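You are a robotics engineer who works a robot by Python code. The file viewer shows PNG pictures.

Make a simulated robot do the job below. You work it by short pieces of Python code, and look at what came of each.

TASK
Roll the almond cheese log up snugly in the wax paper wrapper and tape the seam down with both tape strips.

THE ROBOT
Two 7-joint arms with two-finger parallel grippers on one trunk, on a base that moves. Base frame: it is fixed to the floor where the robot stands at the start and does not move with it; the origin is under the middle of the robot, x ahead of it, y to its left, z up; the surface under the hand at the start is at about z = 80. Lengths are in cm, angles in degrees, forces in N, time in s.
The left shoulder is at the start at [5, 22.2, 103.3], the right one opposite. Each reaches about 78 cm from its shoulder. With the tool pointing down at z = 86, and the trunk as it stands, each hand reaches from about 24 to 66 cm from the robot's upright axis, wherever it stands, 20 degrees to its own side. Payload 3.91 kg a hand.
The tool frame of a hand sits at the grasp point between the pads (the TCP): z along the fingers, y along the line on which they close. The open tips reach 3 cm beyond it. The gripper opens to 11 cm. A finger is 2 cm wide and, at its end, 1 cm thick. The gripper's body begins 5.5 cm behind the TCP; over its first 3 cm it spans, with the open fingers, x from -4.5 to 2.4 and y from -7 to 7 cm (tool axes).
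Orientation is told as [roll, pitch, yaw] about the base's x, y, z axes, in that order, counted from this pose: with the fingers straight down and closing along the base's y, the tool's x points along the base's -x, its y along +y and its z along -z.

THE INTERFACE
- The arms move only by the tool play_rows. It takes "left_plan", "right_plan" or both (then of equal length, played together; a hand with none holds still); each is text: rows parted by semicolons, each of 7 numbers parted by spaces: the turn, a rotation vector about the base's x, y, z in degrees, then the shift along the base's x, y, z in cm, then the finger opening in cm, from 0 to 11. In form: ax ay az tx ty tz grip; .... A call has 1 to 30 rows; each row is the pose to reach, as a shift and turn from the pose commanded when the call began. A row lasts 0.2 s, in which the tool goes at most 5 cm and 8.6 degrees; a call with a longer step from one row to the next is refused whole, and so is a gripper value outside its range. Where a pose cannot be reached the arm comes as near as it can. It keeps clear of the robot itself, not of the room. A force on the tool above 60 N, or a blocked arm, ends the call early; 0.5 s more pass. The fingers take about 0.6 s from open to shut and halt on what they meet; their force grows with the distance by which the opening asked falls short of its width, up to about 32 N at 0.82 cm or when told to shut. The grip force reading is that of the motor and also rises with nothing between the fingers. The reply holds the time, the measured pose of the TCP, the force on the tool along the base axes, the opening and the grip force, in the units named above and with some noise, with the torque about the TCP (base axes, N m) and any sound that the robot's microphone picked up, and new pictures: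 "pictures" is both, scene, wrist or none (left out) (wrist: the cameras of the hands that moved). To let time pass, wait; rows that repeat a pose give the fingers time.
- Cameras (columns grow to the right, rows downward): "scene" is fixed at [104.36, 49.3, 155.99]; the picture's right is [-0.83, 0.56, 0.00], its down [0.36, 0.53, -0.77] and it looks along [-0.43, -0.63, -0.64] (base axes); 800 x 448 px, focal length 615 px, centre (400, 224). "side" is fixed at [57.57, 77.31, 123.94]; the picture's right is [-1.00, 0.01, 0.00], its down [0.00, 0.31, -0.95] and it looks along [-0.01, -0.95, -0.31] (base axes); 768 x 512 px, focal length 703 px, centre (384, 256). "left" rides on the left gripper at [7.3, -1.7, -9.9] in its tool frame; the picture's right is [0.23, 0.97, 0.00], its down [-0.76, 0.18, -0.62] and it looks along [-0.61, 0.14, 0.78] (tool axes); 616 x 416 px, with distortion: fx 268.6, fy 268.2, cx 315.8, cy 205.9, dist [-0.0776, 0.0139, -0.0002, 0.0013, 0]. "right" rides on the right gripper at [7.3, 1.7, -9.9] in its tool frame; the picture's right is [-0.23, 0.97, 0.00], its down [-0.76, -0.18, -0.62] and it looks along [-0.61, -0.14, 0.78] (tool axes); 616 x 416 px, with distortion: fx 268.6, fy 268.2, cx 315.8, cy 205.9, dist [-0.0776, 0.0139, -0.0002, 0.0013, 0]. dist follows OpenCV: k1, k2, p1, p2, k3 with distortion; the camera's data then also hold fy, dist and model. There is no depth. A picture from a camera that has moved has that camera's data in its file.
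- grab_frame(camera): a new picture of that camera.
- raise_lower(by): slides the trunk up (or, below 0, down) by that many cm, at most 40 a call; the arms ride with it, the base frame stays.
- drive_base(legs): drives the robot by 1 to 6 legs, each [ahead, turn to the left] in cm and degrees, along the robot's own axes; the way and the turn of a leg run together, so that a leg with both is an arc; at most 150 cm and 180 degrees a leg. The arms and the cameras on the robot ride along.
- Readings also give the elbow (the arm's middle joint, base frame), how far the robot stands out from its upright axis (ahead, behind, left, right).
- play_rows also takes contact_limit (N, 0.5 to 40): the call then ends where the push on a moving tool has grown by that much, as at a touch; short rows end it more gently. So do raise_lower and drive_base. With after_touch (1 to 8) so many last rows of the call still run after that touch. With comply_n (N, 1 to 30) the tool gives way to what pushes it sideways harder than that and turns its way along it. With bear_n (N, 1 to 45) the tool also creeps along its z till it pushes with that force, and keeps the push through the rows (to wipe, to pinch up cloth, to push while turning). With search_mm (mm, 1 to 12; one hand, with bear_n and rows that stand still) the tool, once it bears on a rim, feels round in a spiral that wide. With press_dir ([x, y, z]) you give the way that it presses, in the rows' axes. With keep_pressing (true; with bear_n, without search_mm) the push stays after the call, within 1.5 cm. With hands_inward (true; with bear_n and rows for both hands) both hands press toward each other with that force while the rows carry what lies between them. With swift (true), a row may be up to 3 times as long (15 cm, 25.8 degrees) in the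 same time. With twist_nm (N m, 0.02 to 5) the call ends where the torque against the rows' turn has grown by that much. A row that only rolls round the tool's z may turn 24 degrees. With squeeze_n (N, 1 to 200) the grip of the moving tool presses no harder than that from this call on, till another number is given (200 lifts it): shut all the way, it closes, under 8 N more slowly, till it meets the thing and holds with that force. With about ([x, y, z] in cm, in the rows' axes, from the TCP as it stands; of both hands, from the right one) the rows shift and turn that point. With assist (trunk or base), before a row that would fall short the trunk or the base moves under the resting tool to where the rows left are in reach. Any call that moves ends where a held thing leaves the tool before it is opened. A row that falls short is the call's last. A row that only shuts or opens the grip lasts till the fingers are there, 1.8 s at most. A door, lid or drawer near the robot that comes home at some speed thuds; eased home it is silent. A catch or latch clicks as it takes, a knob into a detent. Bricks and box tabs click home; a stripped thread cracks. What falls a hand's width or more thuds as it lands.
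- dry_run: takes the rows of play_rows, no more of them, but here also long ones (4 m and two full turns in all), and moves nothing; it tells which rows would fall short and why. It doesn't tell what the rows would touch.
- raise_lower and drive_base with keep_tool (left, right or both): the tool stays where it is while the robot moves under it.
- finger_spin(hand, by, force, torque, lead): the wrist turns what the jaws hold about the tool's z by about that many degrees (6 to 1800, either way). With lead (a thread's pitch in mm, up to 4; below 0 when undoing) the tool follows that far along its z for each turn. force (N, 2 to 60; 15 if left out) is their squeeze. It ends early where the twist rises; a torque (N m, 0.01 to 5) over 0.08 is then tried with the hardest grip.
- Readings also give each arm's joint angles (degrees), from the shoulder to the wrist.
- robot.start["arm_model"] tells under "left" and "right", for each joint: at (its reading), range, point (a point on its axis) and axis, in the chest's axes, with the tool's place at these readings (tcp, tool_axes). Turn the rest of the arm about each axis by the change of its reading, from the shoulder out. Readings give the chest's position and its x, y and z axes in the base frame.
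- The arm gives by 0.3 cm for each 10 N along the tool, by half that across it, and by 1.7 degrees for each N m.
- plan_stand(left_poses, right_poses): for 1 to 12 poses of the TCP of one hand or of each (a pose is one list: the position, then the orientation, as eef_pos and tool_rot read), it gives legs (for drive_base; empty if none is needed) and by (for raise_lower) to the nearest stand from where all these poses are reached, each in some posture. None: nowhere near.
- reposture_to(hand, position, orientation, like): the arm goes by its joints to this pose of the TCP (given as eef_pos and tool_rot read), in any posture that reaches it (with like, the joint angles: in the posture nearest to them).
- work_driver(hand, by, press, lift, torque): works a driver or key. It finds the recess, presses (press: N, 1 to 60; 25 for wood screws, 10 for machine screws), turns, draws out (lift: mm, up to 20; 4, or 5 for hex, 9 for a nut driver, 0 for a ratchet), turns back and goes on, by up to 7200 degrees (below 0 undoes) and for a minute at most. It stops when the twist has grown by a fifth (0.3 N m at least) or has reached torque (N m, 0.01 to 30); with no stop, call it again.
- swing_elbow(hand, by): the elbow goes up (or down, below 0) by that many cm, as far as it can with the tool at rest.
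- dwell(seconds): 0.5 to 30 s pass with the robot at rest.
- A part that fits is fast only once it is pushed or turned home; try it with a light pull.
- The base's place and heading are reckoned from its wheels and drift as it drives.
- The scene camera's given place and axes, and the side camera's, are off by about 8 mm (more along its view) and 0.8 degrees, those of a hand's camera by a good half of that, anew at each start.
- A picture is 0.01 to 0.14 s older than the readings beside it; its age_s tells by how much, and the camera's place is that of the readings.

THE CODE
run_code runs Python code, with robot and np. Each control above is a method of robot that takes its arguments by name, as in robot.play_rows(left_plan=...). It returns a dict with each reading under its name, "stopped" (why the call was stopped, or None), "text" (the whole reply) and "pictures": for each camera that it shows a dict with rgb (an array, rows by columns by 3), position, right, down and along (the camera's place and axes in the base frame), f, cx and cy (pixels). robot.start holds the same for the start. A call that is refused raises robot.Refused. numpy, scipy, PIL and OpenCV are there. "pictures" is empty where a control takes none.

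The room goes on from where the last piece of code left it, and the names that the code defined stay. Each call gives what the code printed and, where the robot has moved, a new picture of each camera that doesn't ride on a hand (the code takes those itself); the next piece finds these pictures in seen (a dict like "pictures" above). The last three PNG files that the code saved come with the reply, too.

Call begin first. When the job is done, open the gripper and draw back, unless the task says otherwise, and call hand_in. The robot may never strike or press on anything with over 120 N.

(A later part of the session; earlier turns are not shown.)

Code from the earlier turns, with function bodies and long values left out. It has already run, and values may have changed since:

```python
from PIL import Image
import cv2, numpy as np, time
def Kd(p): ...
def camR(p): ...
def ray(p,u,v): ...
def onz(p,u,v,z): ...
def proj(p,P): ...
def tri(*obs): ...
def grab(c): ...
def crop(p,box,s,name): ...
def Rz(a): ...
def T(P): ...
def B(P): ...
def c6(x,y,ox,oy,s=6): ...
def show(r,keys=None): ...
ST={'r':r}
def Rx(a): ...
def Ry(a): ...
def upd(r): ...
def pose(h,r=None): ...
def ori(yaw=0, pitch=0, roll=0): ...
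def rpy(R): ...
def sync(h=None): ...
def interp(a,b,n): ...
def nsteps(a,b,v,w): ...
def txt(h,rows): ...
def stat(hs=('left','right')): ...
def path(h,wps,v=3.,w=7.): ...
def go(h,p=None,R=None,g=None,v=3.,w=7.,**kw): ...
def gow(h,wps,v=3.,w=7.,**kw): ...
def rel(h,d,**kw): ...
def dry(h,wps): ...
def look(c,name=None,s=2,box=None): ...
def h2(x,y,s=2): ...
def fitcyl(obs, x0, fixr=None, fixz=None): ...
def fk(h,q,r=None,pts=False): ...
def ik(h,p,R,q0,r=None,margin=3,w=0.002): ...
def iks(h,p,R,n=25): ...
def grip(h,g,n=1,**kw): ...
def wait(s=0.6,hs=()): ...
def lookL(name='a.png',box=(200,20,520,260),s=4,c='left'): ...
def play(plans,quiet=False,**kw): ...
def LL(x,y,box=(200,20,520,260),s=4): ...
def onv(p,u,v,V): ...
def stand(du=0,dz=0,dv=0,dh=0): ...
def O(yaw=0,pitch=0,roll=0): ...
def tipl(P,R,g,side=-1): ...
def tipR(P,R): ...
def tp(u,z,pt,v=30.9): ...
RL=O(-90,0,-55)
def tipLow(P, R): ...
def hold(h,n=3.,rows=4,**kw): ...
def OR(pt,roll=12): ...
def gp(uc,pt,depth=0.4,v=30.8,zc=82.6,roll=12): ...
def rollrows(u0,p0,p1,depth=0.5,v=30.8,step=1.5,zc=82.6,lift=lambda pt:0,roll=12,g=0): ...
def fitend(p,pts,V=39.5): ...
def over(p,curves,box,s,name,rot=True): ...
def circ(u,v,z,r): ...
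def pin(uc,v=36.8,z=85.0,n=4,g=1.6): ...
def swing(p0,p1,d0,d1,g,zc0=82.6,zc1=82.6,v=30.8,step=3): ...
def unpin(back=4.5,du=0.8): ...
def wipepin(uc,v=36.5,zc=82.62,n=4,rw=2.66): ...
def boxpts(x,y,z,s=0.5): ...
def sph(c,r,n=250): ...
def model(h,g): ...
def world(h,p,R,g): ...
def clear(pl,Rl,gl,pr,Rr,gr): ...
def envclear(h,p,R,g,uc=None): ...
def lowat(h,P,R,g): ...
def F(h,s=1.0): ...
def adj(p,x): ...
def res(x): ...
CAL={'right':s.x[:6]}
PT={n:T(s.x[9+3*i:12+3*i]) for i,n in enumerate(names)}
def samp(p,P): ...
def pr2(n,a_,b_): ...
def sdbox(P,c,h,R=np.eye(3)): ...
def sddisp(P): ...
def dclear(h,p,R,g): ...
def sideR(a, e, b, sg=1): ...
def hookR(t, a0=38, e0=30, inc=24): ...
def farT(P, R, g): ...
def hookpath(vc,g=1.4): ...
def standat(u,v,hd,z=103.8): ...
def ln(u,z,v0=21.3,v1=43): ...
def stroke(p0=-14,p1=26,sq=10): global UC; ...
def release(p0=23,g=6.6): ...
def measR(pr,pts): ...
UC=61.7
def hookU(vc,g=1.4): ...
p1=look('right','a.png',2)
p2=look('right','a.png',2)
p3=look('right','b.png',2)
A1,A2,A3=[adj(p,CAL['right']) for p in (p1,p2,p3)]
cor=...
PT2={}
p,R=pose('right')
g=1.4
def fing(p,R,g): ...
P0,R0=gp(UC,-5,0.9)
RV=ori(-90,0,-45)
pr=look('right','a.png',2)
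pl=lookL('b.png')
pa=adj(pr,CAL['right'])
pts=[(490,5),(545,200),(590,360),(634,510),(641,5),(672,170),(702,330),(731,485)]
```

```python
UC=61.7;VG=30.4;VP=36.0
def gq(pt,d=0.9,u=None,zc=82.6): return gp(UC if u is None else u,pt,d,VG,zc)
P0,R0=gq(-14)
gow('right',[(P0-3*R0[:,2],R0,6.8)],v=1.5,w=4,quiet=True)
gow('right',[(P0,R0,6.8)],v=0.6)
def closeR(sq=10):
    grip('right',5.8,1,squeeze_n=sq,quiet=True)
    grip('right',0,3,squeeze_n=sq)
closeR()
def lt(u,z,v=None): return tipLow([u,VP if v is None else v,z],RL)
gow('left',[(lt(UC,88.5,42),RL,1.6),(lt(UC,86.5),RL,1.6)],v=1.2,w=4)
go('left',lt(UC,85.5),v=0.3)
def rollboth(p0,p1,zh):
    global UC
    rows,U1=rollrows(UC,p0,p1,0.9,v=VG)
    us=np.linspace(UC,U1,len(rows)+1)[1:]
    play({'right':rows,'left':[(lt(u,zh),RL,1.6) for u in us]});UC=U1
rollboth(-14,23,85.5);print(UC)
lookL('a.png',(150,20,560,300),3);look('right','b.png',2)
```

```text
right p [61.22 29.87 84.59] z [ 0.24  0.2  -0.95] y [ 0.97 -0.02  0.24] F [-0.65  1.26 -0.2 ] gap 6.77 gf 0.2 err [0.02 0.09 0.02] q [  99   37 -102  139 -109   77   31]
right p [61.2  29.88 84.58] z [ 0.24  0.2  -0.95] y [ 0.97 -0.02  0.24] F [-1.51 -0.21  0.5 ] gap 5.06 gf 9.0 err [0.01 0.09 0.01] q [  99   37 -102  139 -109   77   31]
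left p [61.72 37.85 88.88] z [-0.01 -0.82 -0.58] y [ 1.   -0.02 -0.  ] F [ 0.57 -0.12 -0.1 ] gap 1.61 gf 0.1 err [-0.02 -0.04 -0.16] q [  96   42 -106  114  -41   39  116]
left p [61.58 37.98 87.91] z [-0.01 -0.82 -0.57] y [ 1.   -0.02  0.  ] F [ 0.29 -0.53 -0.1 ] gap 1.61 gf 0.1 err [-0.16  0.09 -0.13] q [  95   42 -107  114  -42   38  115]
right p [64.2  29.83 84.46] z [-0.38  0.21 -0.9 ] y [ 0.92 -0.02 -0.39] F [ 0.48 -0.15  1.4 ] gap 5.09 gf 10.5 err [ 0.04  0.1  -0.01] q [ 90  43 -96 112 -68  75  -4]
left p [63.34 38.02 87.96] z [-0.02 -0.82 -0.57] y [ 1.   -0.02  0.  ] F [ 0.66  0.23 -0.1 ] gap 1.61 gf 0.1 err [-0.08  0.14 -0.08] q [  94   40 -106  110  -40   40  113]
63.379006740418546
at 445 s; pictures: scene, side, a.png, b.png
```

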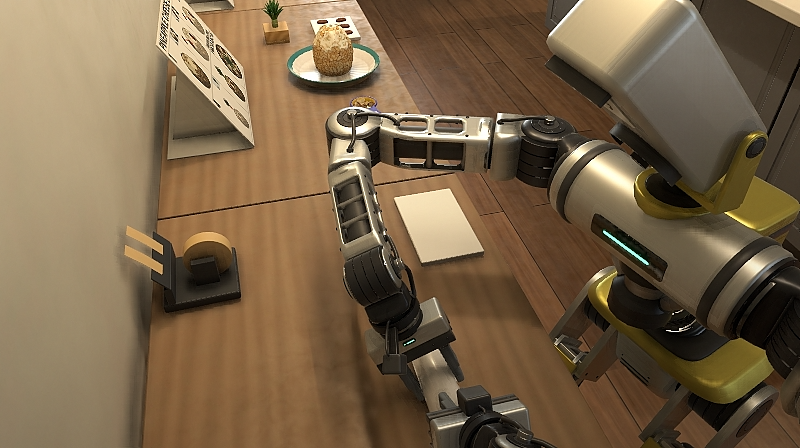

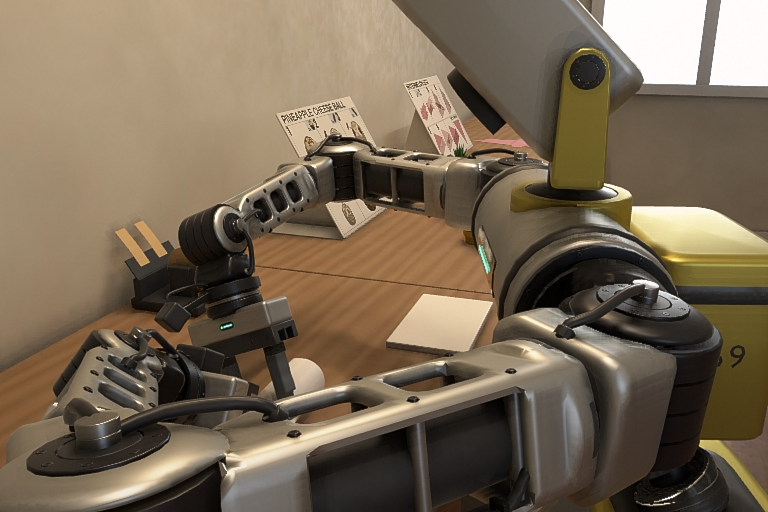

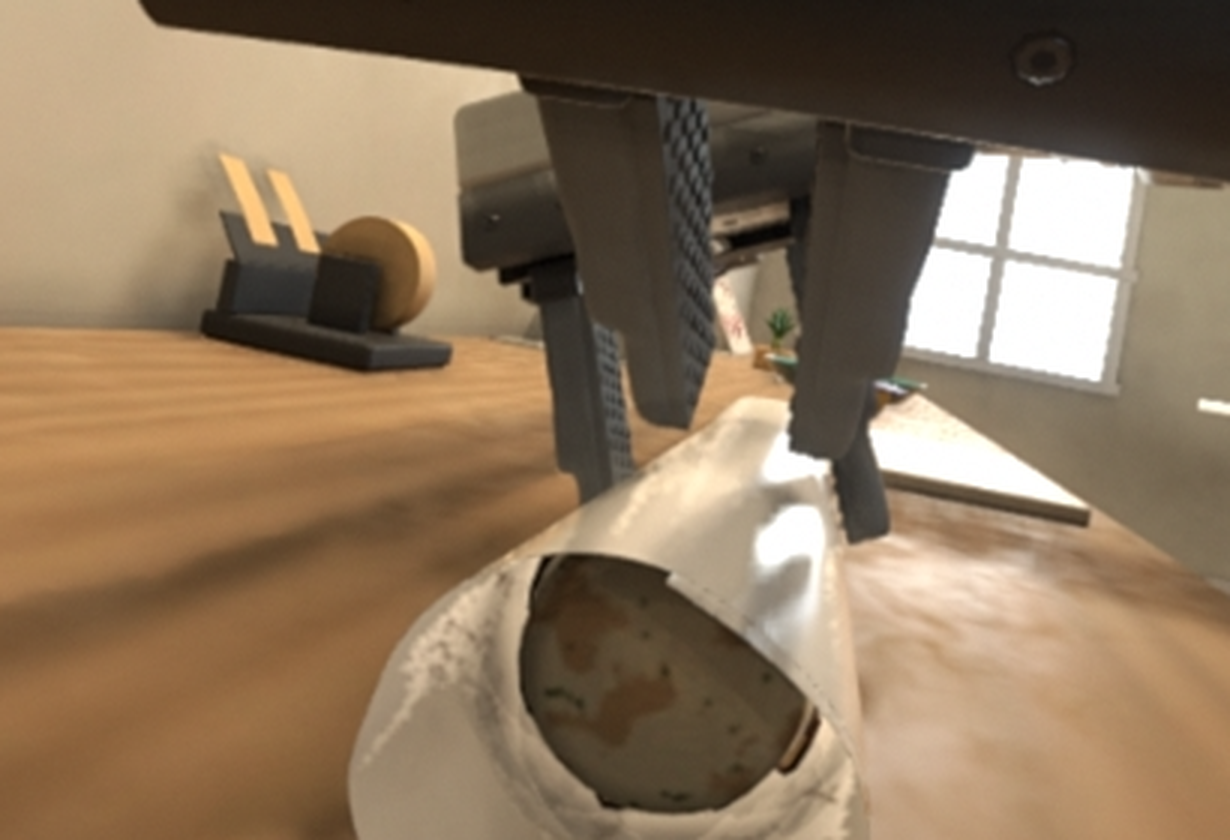

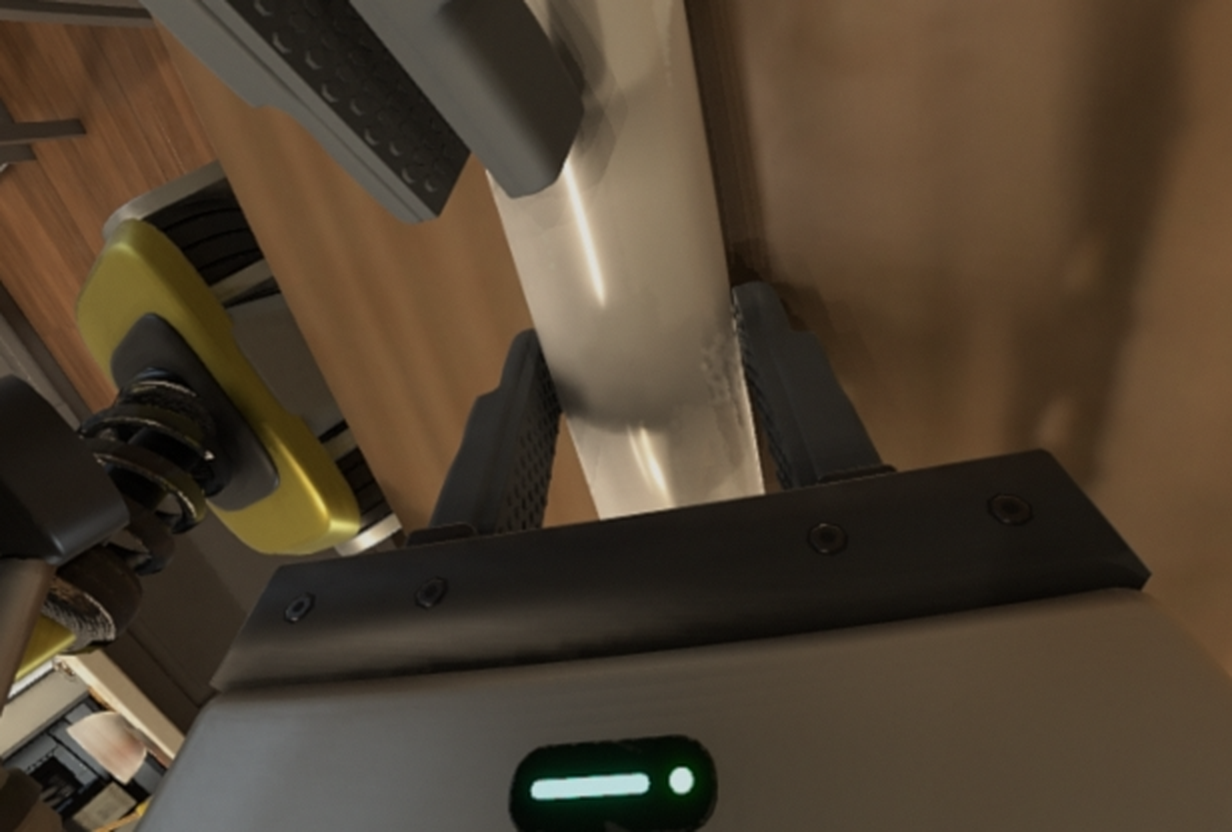

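```python
def ltip():
    p,R=pose('left');return p+3*R[:,2]+R[:,0]
def pinL(n=4):
    hold('left',n,rows=6,quiet=True);print('pin',ltip(),T(ST['r']['left_wrist_force']))
def regrip(p1=23,p0=-14,g=6.2):
    play({'right':[(*gq(p1,0.9-0.2*k),gg) for k,gg in [(0.5,5.5),(1,5.8),(2,g)]]},quiet=True)
    play({'right':swing(p1,p0,0.5,0.9,g,v=VG)},quiet=True)
def hoverL(dz=0.35):
    sync('left');z=ltip()[2]+dz
    go('left',lt(UC,z),RL,v=0.2,quiet=True);return z
def LF(name): return lookL(name,(100,0,616,416),2.2)
pinL();regrip();LF('a.png')
closeR();zh=hoverL();rollboth(-14,23,zh);print(UC)
LF('b.png');look('right','c.png',2)
```

```text
pin [63.35 36.15 84.98] [0.4  0.67 5.4 ]
right p [62.96 29.96 84.74] z [ 0.24  0.21 -0.95] y [ 0.97 -0.02  0.24] F [-1.14  0.24  0.3 ] gap 5.15 gf 8.7 err [0.08 0.17 0.17] q [ 101   39 -103  137 -106   75   27]
right p [65.92 29.93 84.53] z [-0.38  0.22 -0.9 ] y [ 0.92 -0.02 -0.39] F [ 0.01 -0.63  0.4 ] gap 5.06 gf 9.6 err [0.08 0.21 0.06] q [ 91  42 -96 109 -66  76  -8]
left p [64.93 37.68 87.76] z [-0.02 -0.81 -0.58] y [ 1.   -0.02 -0.  ] F [-0.7   0.18  1.  ] gap 1.64 gf 0.0 err [-0.17 -0.21 -0.11] q [  94   37 -105  106  -40   42  112]
65.05801348083709
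at 459 s; pictures: scene, side, a.png, b.png, c.png
```

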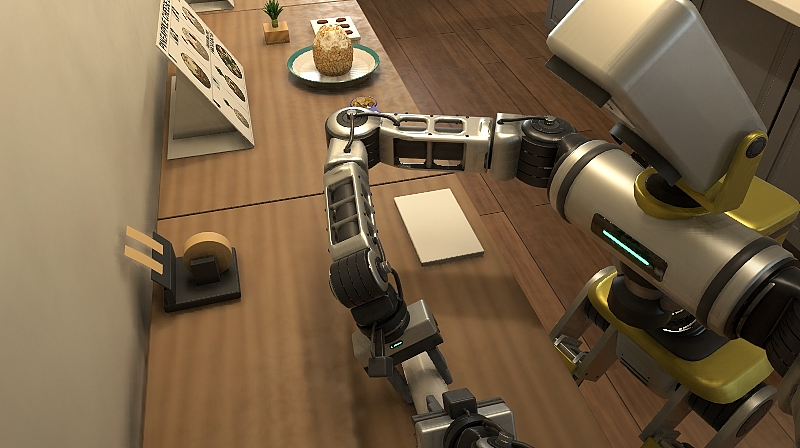

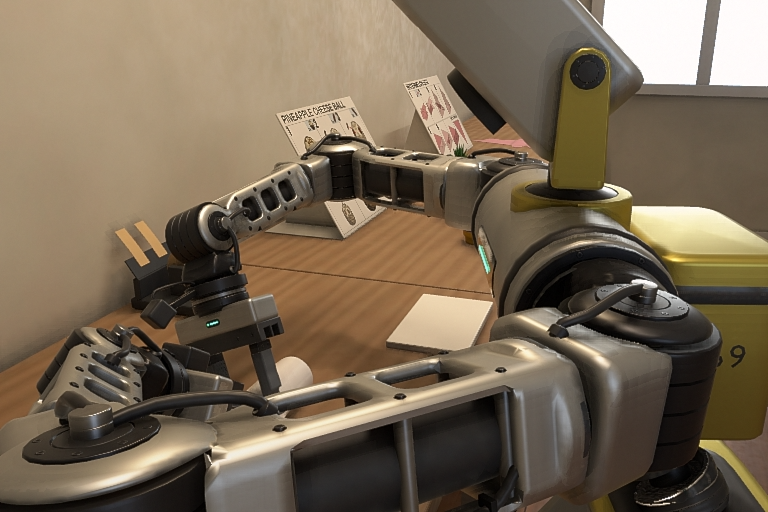

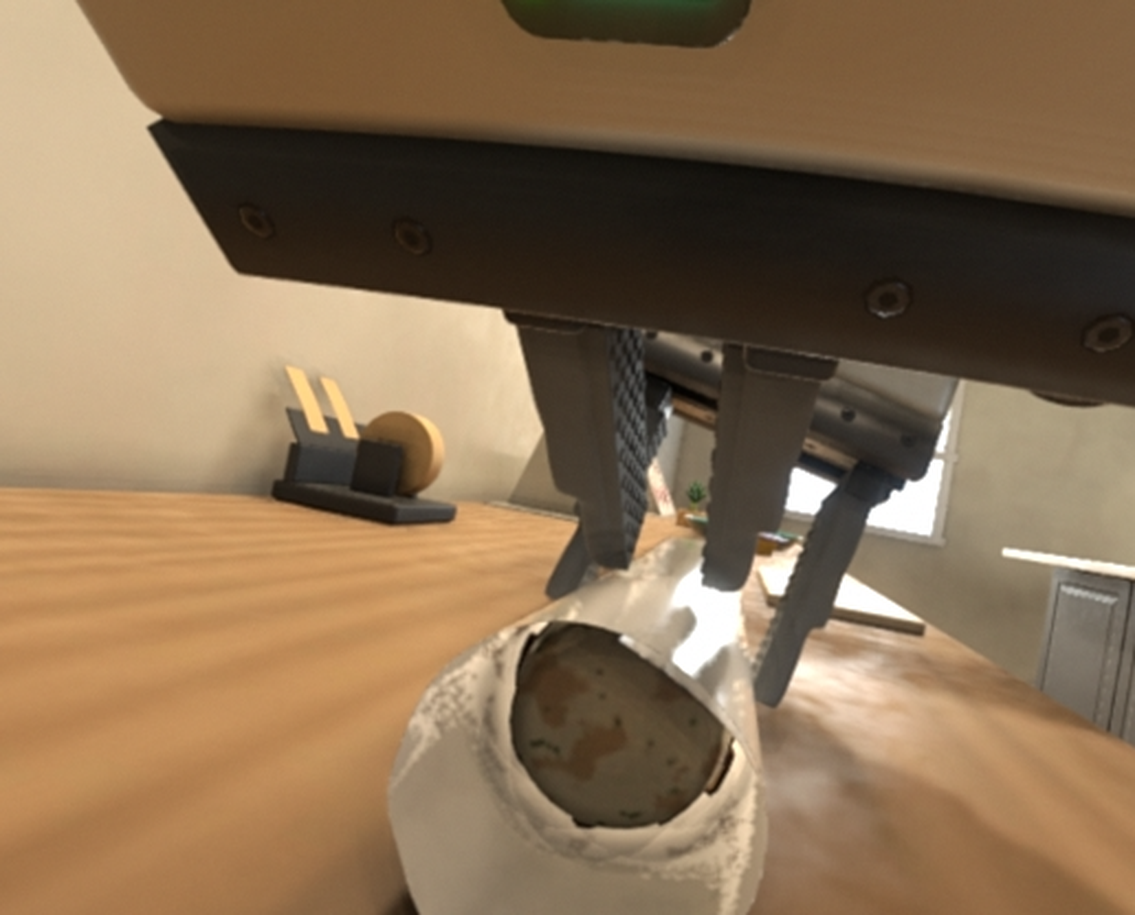

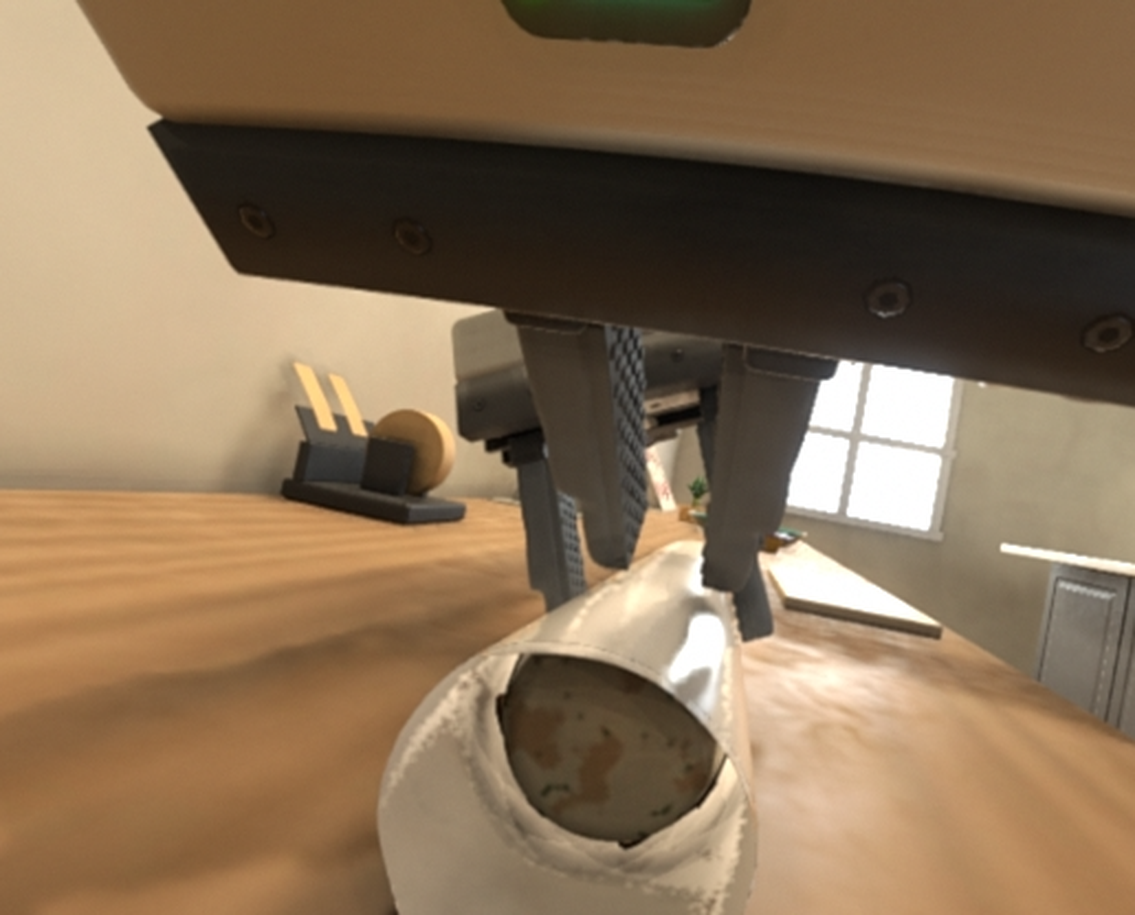

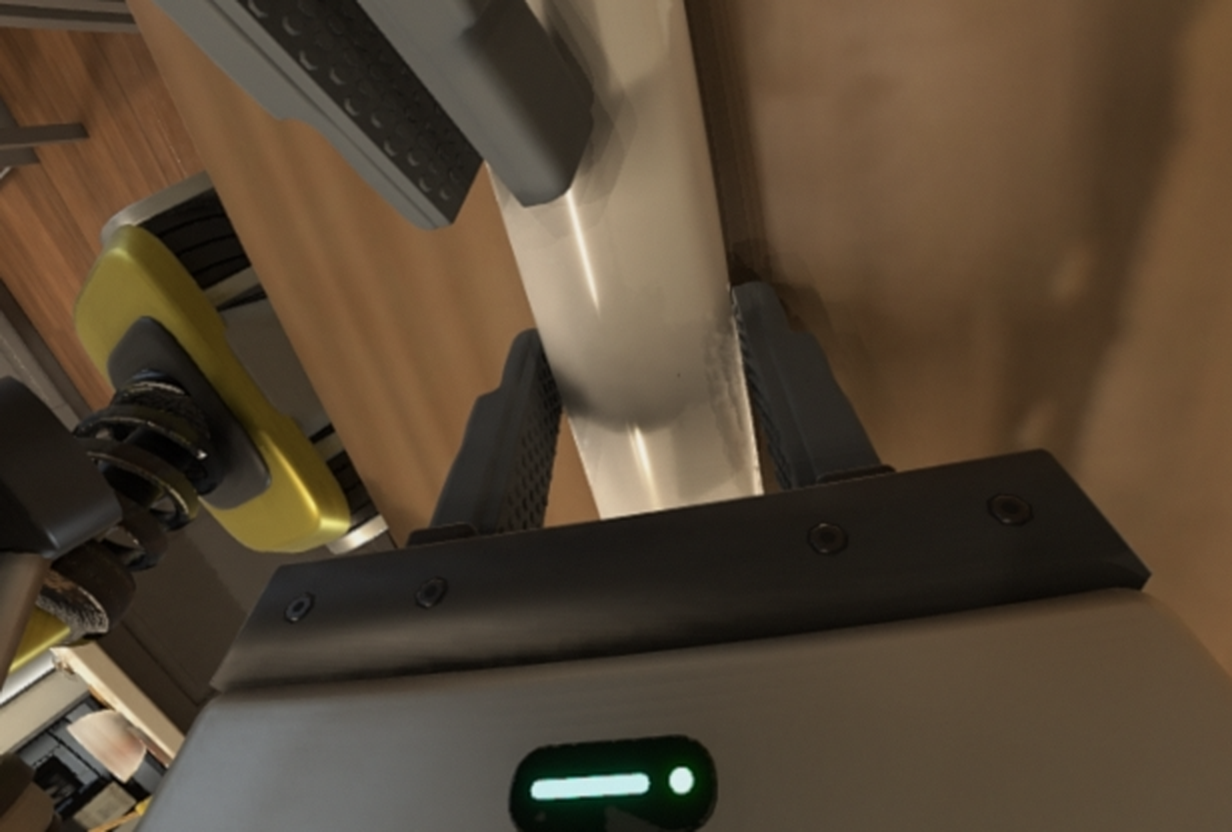

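```python
pinL();regrip();LF('a.png')
closeR();zh=hoverL(0.45);rollboth(-14,23,zh);print(UC)
LF('b.png');look('right','c.png',2)
```

```text
pin [65.01 35.9  85.06] [-0.25 -0.19  3.4 ]
right p [64.59 29.94 84.64] z [ 0.24  0.21 -0.95] y [ 0.97 -0.02  0.24] F [ 1.01 -0.17 -0.2 ] gap 5.14 gf 9.1 err [0.04 0.16 0.07] q [ 103   39 -104  134 -105   73   24]
right p [67.63 29.87 84.51] z [-0.38  0.22 -0.9 ] y [ 0.92 -0.02 -0.39] F [-0.45  0.69 -0.1 ] gap 5.06 gf 7.8 err [0.11 0.15 0.04] q [ 92  42 -96 105 -64  77 -10]
left p [66.68 37.94 87.75] z [-0.02 -0.82 -0.58] y [ 1.   -0.03 -0.  ] F [-0.01  0.63 -0.8 ] gap 1.61 gf 0.0 err [-0.1   0.06 -0.29] q [  94   35 -103  101  -38   45  111]
66.73702022125563
at 472 s; pictures: scene, side, a.png, b.png, c.png
```

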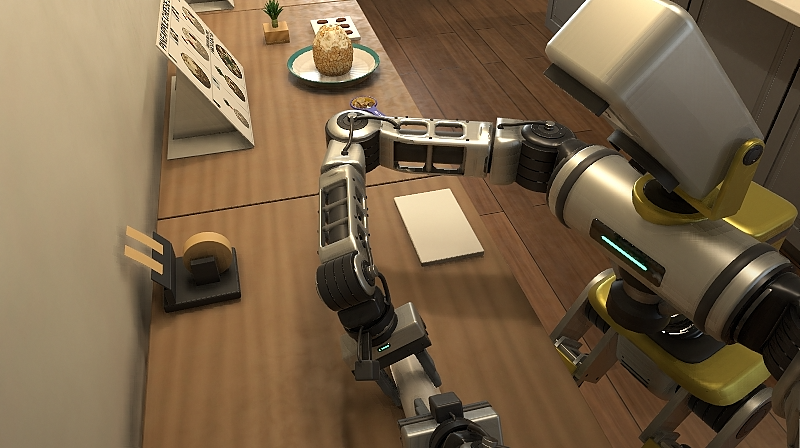

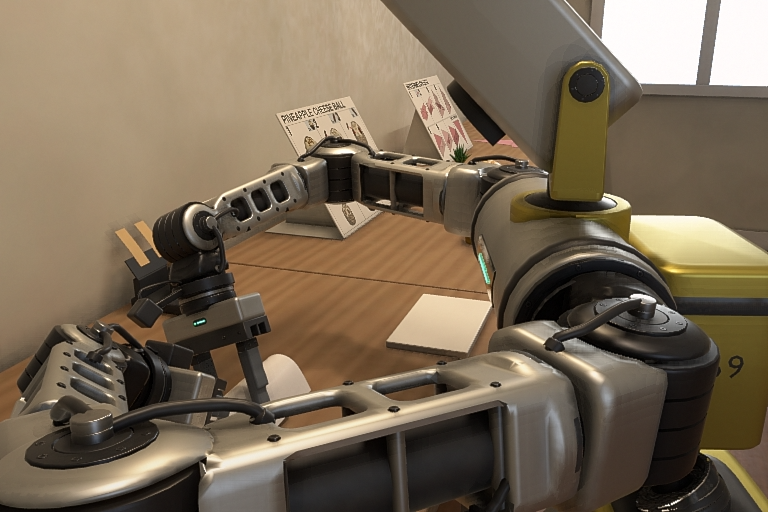

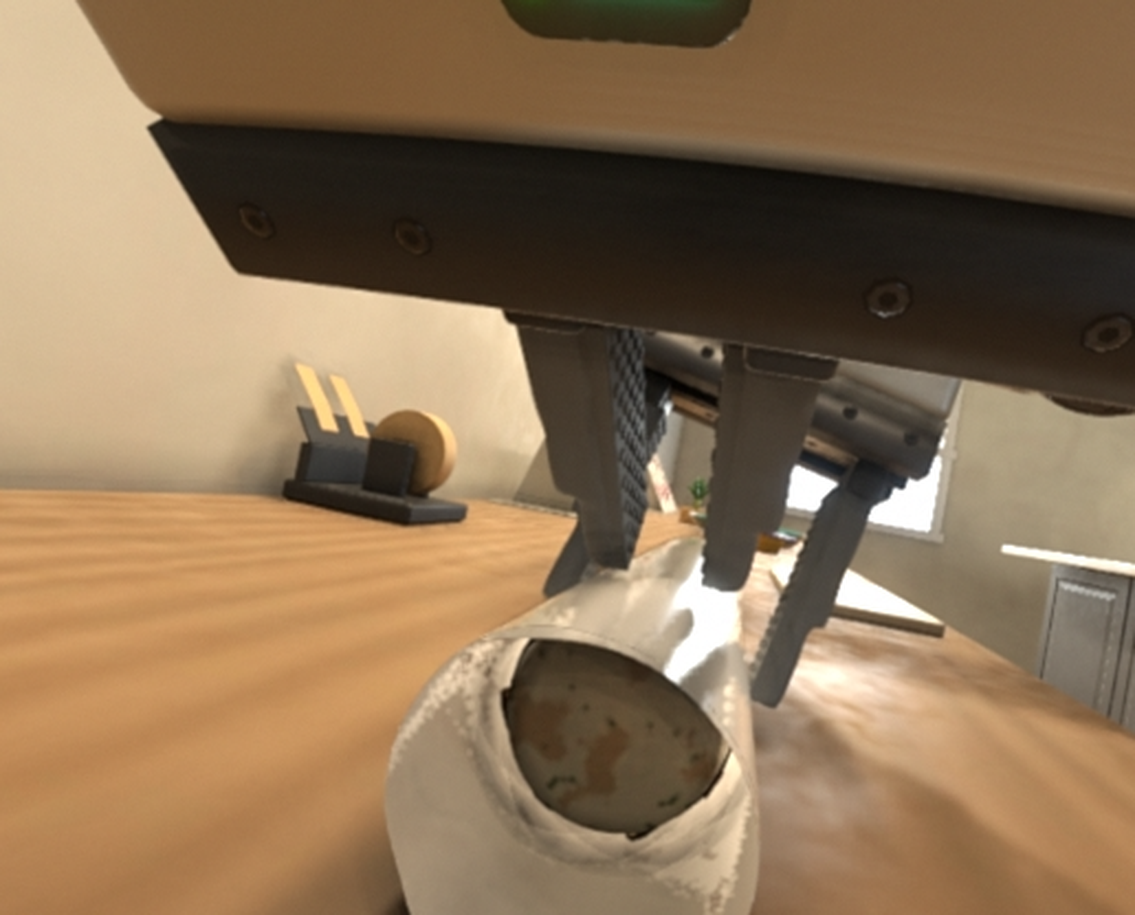

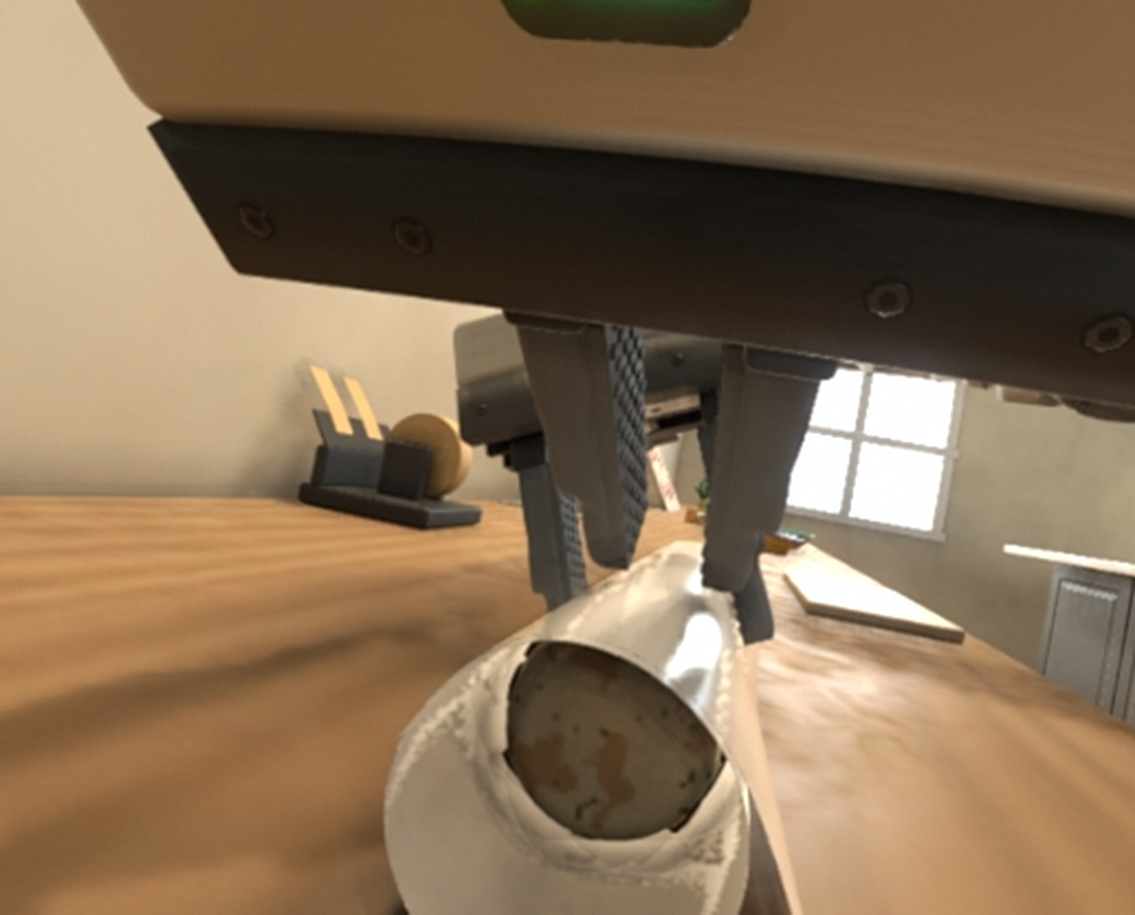

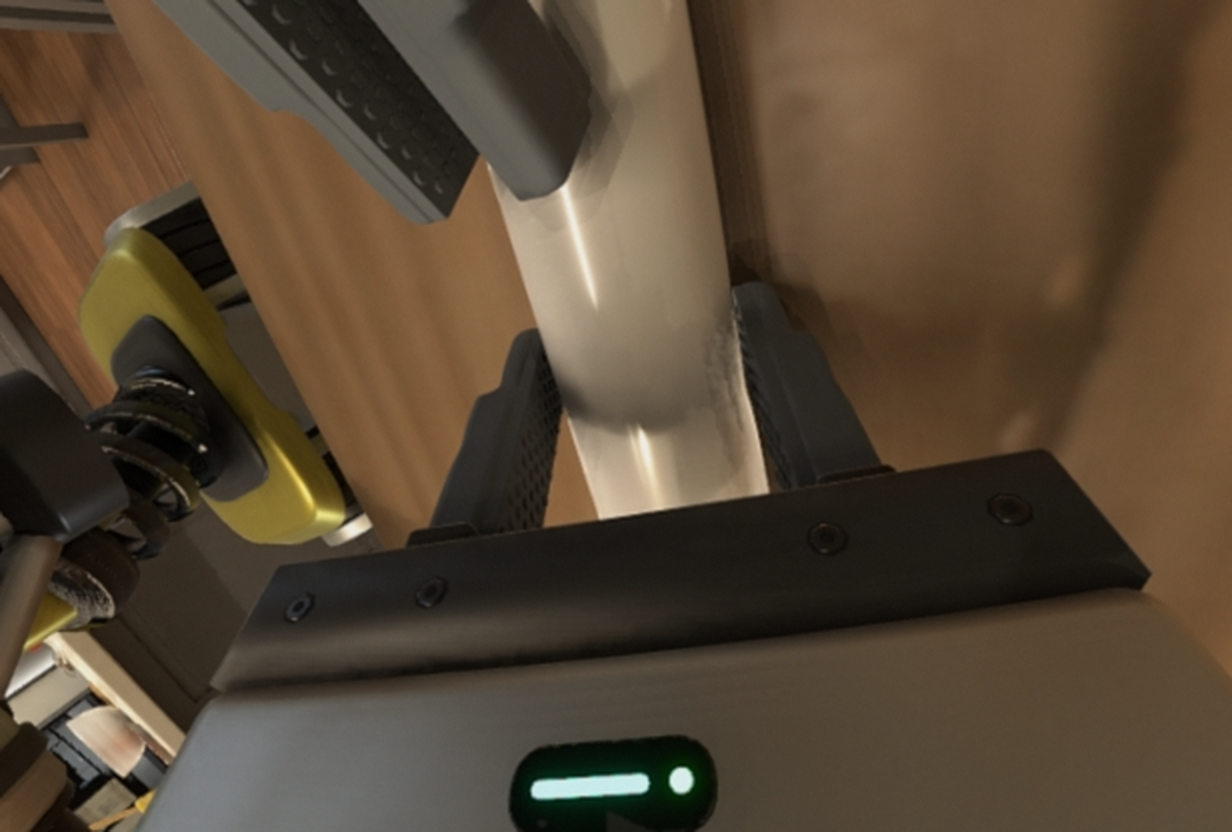

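```python
pinL();regrip();LF('a.png')
closeR();zh=hoverL(0.4);rollboth(-14,23,zh);print(UC,T(ST['r']['chest position']))
LF('b.png');look('right','c.png',2)
```

```text
pin [66.67 35.98 85.02] [-0.15  1.64  4.1 ]
right p [66.24 29.97 84.62] z [ 0.24  0.21 -0.95] y [ 0.97 -0.02  0.24] F [-1.43  0.14  0.6 ] gap 5.19 gf 9.5 err [0.01 0.18 0.05] q [ 104   41 -104  131 -103   72   19]
right p [69.38 29.86 84.49] z [-0.38  0.22 -0.9 ] y [ 0.92 -0.02 -0.39] F [0.57 0.2  0.8 ] gap 5.06 gf 8.1 err [0.18 0.13 0.02] q [ 93  41 -96 101 -63  79 -14]
left p [68.26 37.93 87.76] z [-0.02 -0.82 -0.58] y [ 1.   -0.03 -0.  ] F [ 0.62 -1.16  0.1 ] gap 1.63 gf 0.1 err [-0.2   0.05 -0.2 ] q [  94   33 -102   97  -37   48  110]
68.41602696167418 [ 28.77  28.52 102.63]
at 486 s; pictures: scene, side, a.png, b.png, c.png
```

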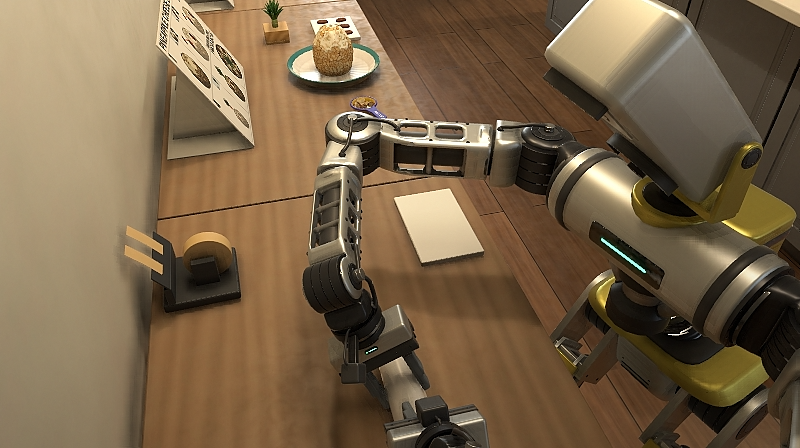

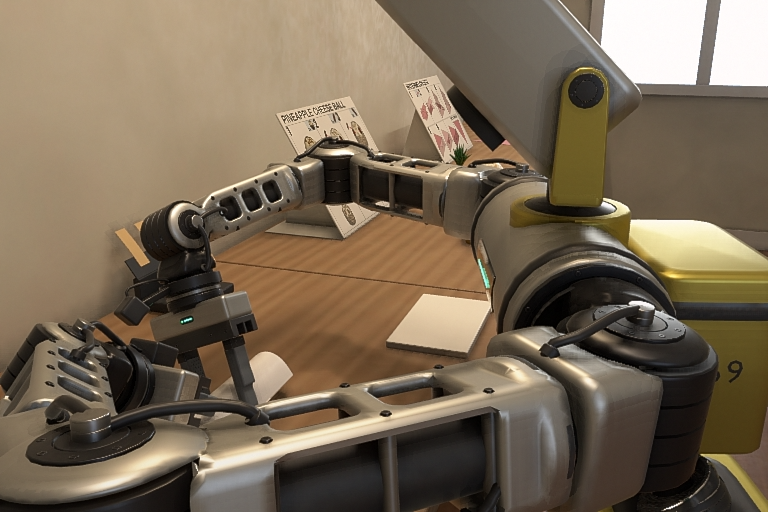

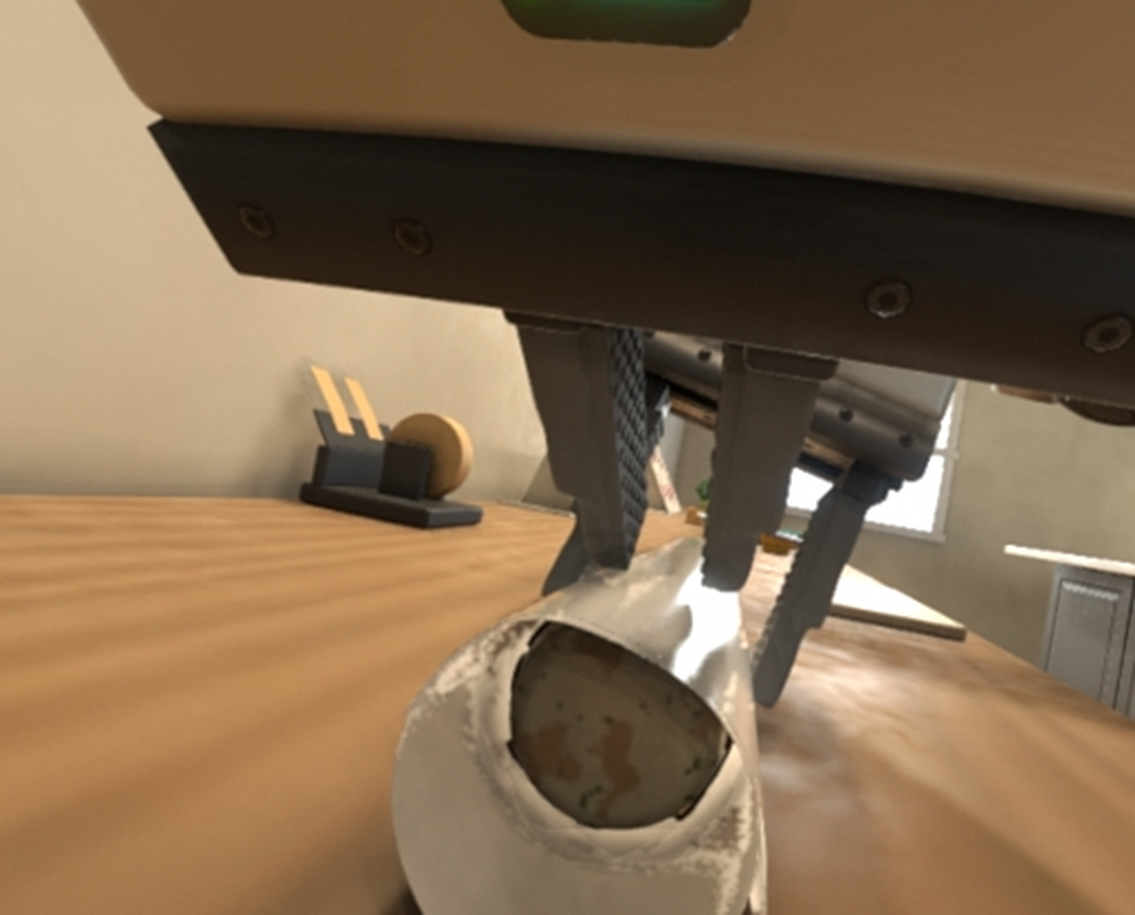

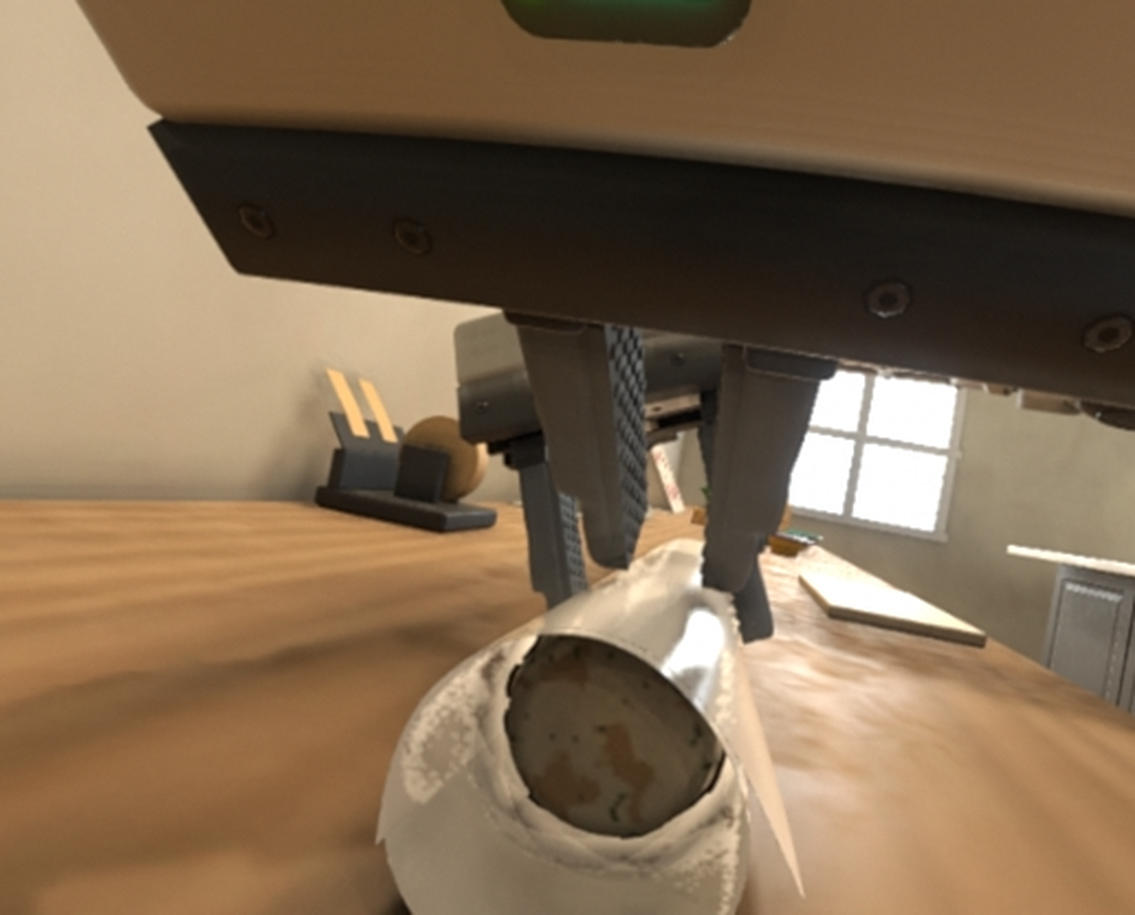

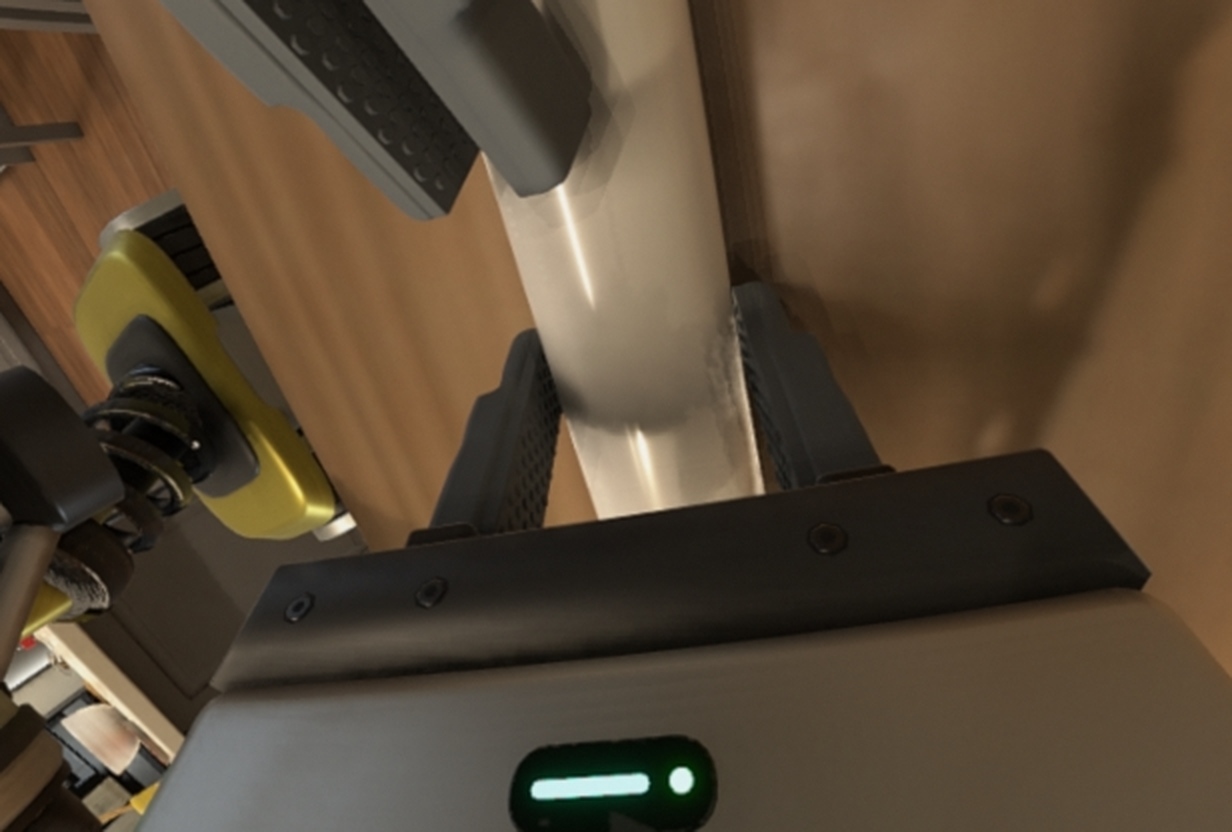

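```python
def LFp(x,y): return LL(x,y,(100,0,616,416),2.2)
def edge(pl,x,y,V=42.4,du=0.3):
    X=onv(pl,*LFp(x,y),V);d=np.array([X[0]+du-(UC+0.021*(V-VG)),X[2]-82.6]);r=np.hypot(*d)
    th=np.degrees(np.arctan2(-d[0],-d[1]))%360;L=np.sqrt(max(r*r-2.6**2,0))
    return X,round(r,2),round(th),'tangent at',round(th+np.degrees(np.arctan2(L,2.6))),'seam',round(th+np.degrees(np.arctan2(L,2.6)-L/2.6))
pl=grab('left')
print(edge(pl,803,896));print(edge(pl,378,843))
print(fitend(pl,[LFp(*q) for q in [(388,800),(420,700),(480,650),(560,634),(650,660),(720,735),(748,820),(735,905),(410,910)]],42.4))
pinL();regrip();LF('a.png')
closeR();zh=hoverL(0.35);rollboth(-14,23,zh);print(UC)
pl=LF('b.png');look('right','c.png',2)
```

```text
(array([64.82, 42.4 , 82.45]), np.float64(3.56), 88, 'tangent at', 131, 'seam', 77)
(array([70.74, 42.4 , 81.6 ]), np.float64(2.57), 293, 'tangent at', 293, 'seam', 293)
[68.2  82.62  2.59]
pin [68.37 36.08 84.96] [-1.18  0.96  4.9 ]
right p [67.98 29.79 84.58] z [ 0.24  0.2  -0.95] y [ 0.97 -0.02  0.24] F [-1.91  0.6  -0.3 ] gap 5.16 gf 9.4 err [0.07 0.01 0.01] q [ 104   41 -104  128 -101   71   15]
right p [70.96 29.82 84.44] z [-0.38  0.22 -0.9 ] y [ 0.92 -0.02 -0.39] F [-1.26 -0.34  0.1 ] gap 5.16 gf 11.1 err [ 0.09  0.1  -0.03] q [ 94  40 -96  97 -62  80 -16]
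left p [70.09 37.81 87.5 ] z [-0.02 -0.82 -0.58] y [ 1.   -0.02 -0.01] F [-0.23  0.66  0.2 ] gap 1.62 gf 0.1 err [-0.04 -0.07 -0.35] q [  93   31 -101   92  -36   50  109]
70.09503370209272
at 499 s; pictures: scene, side, a.png, b.png, c.png
```

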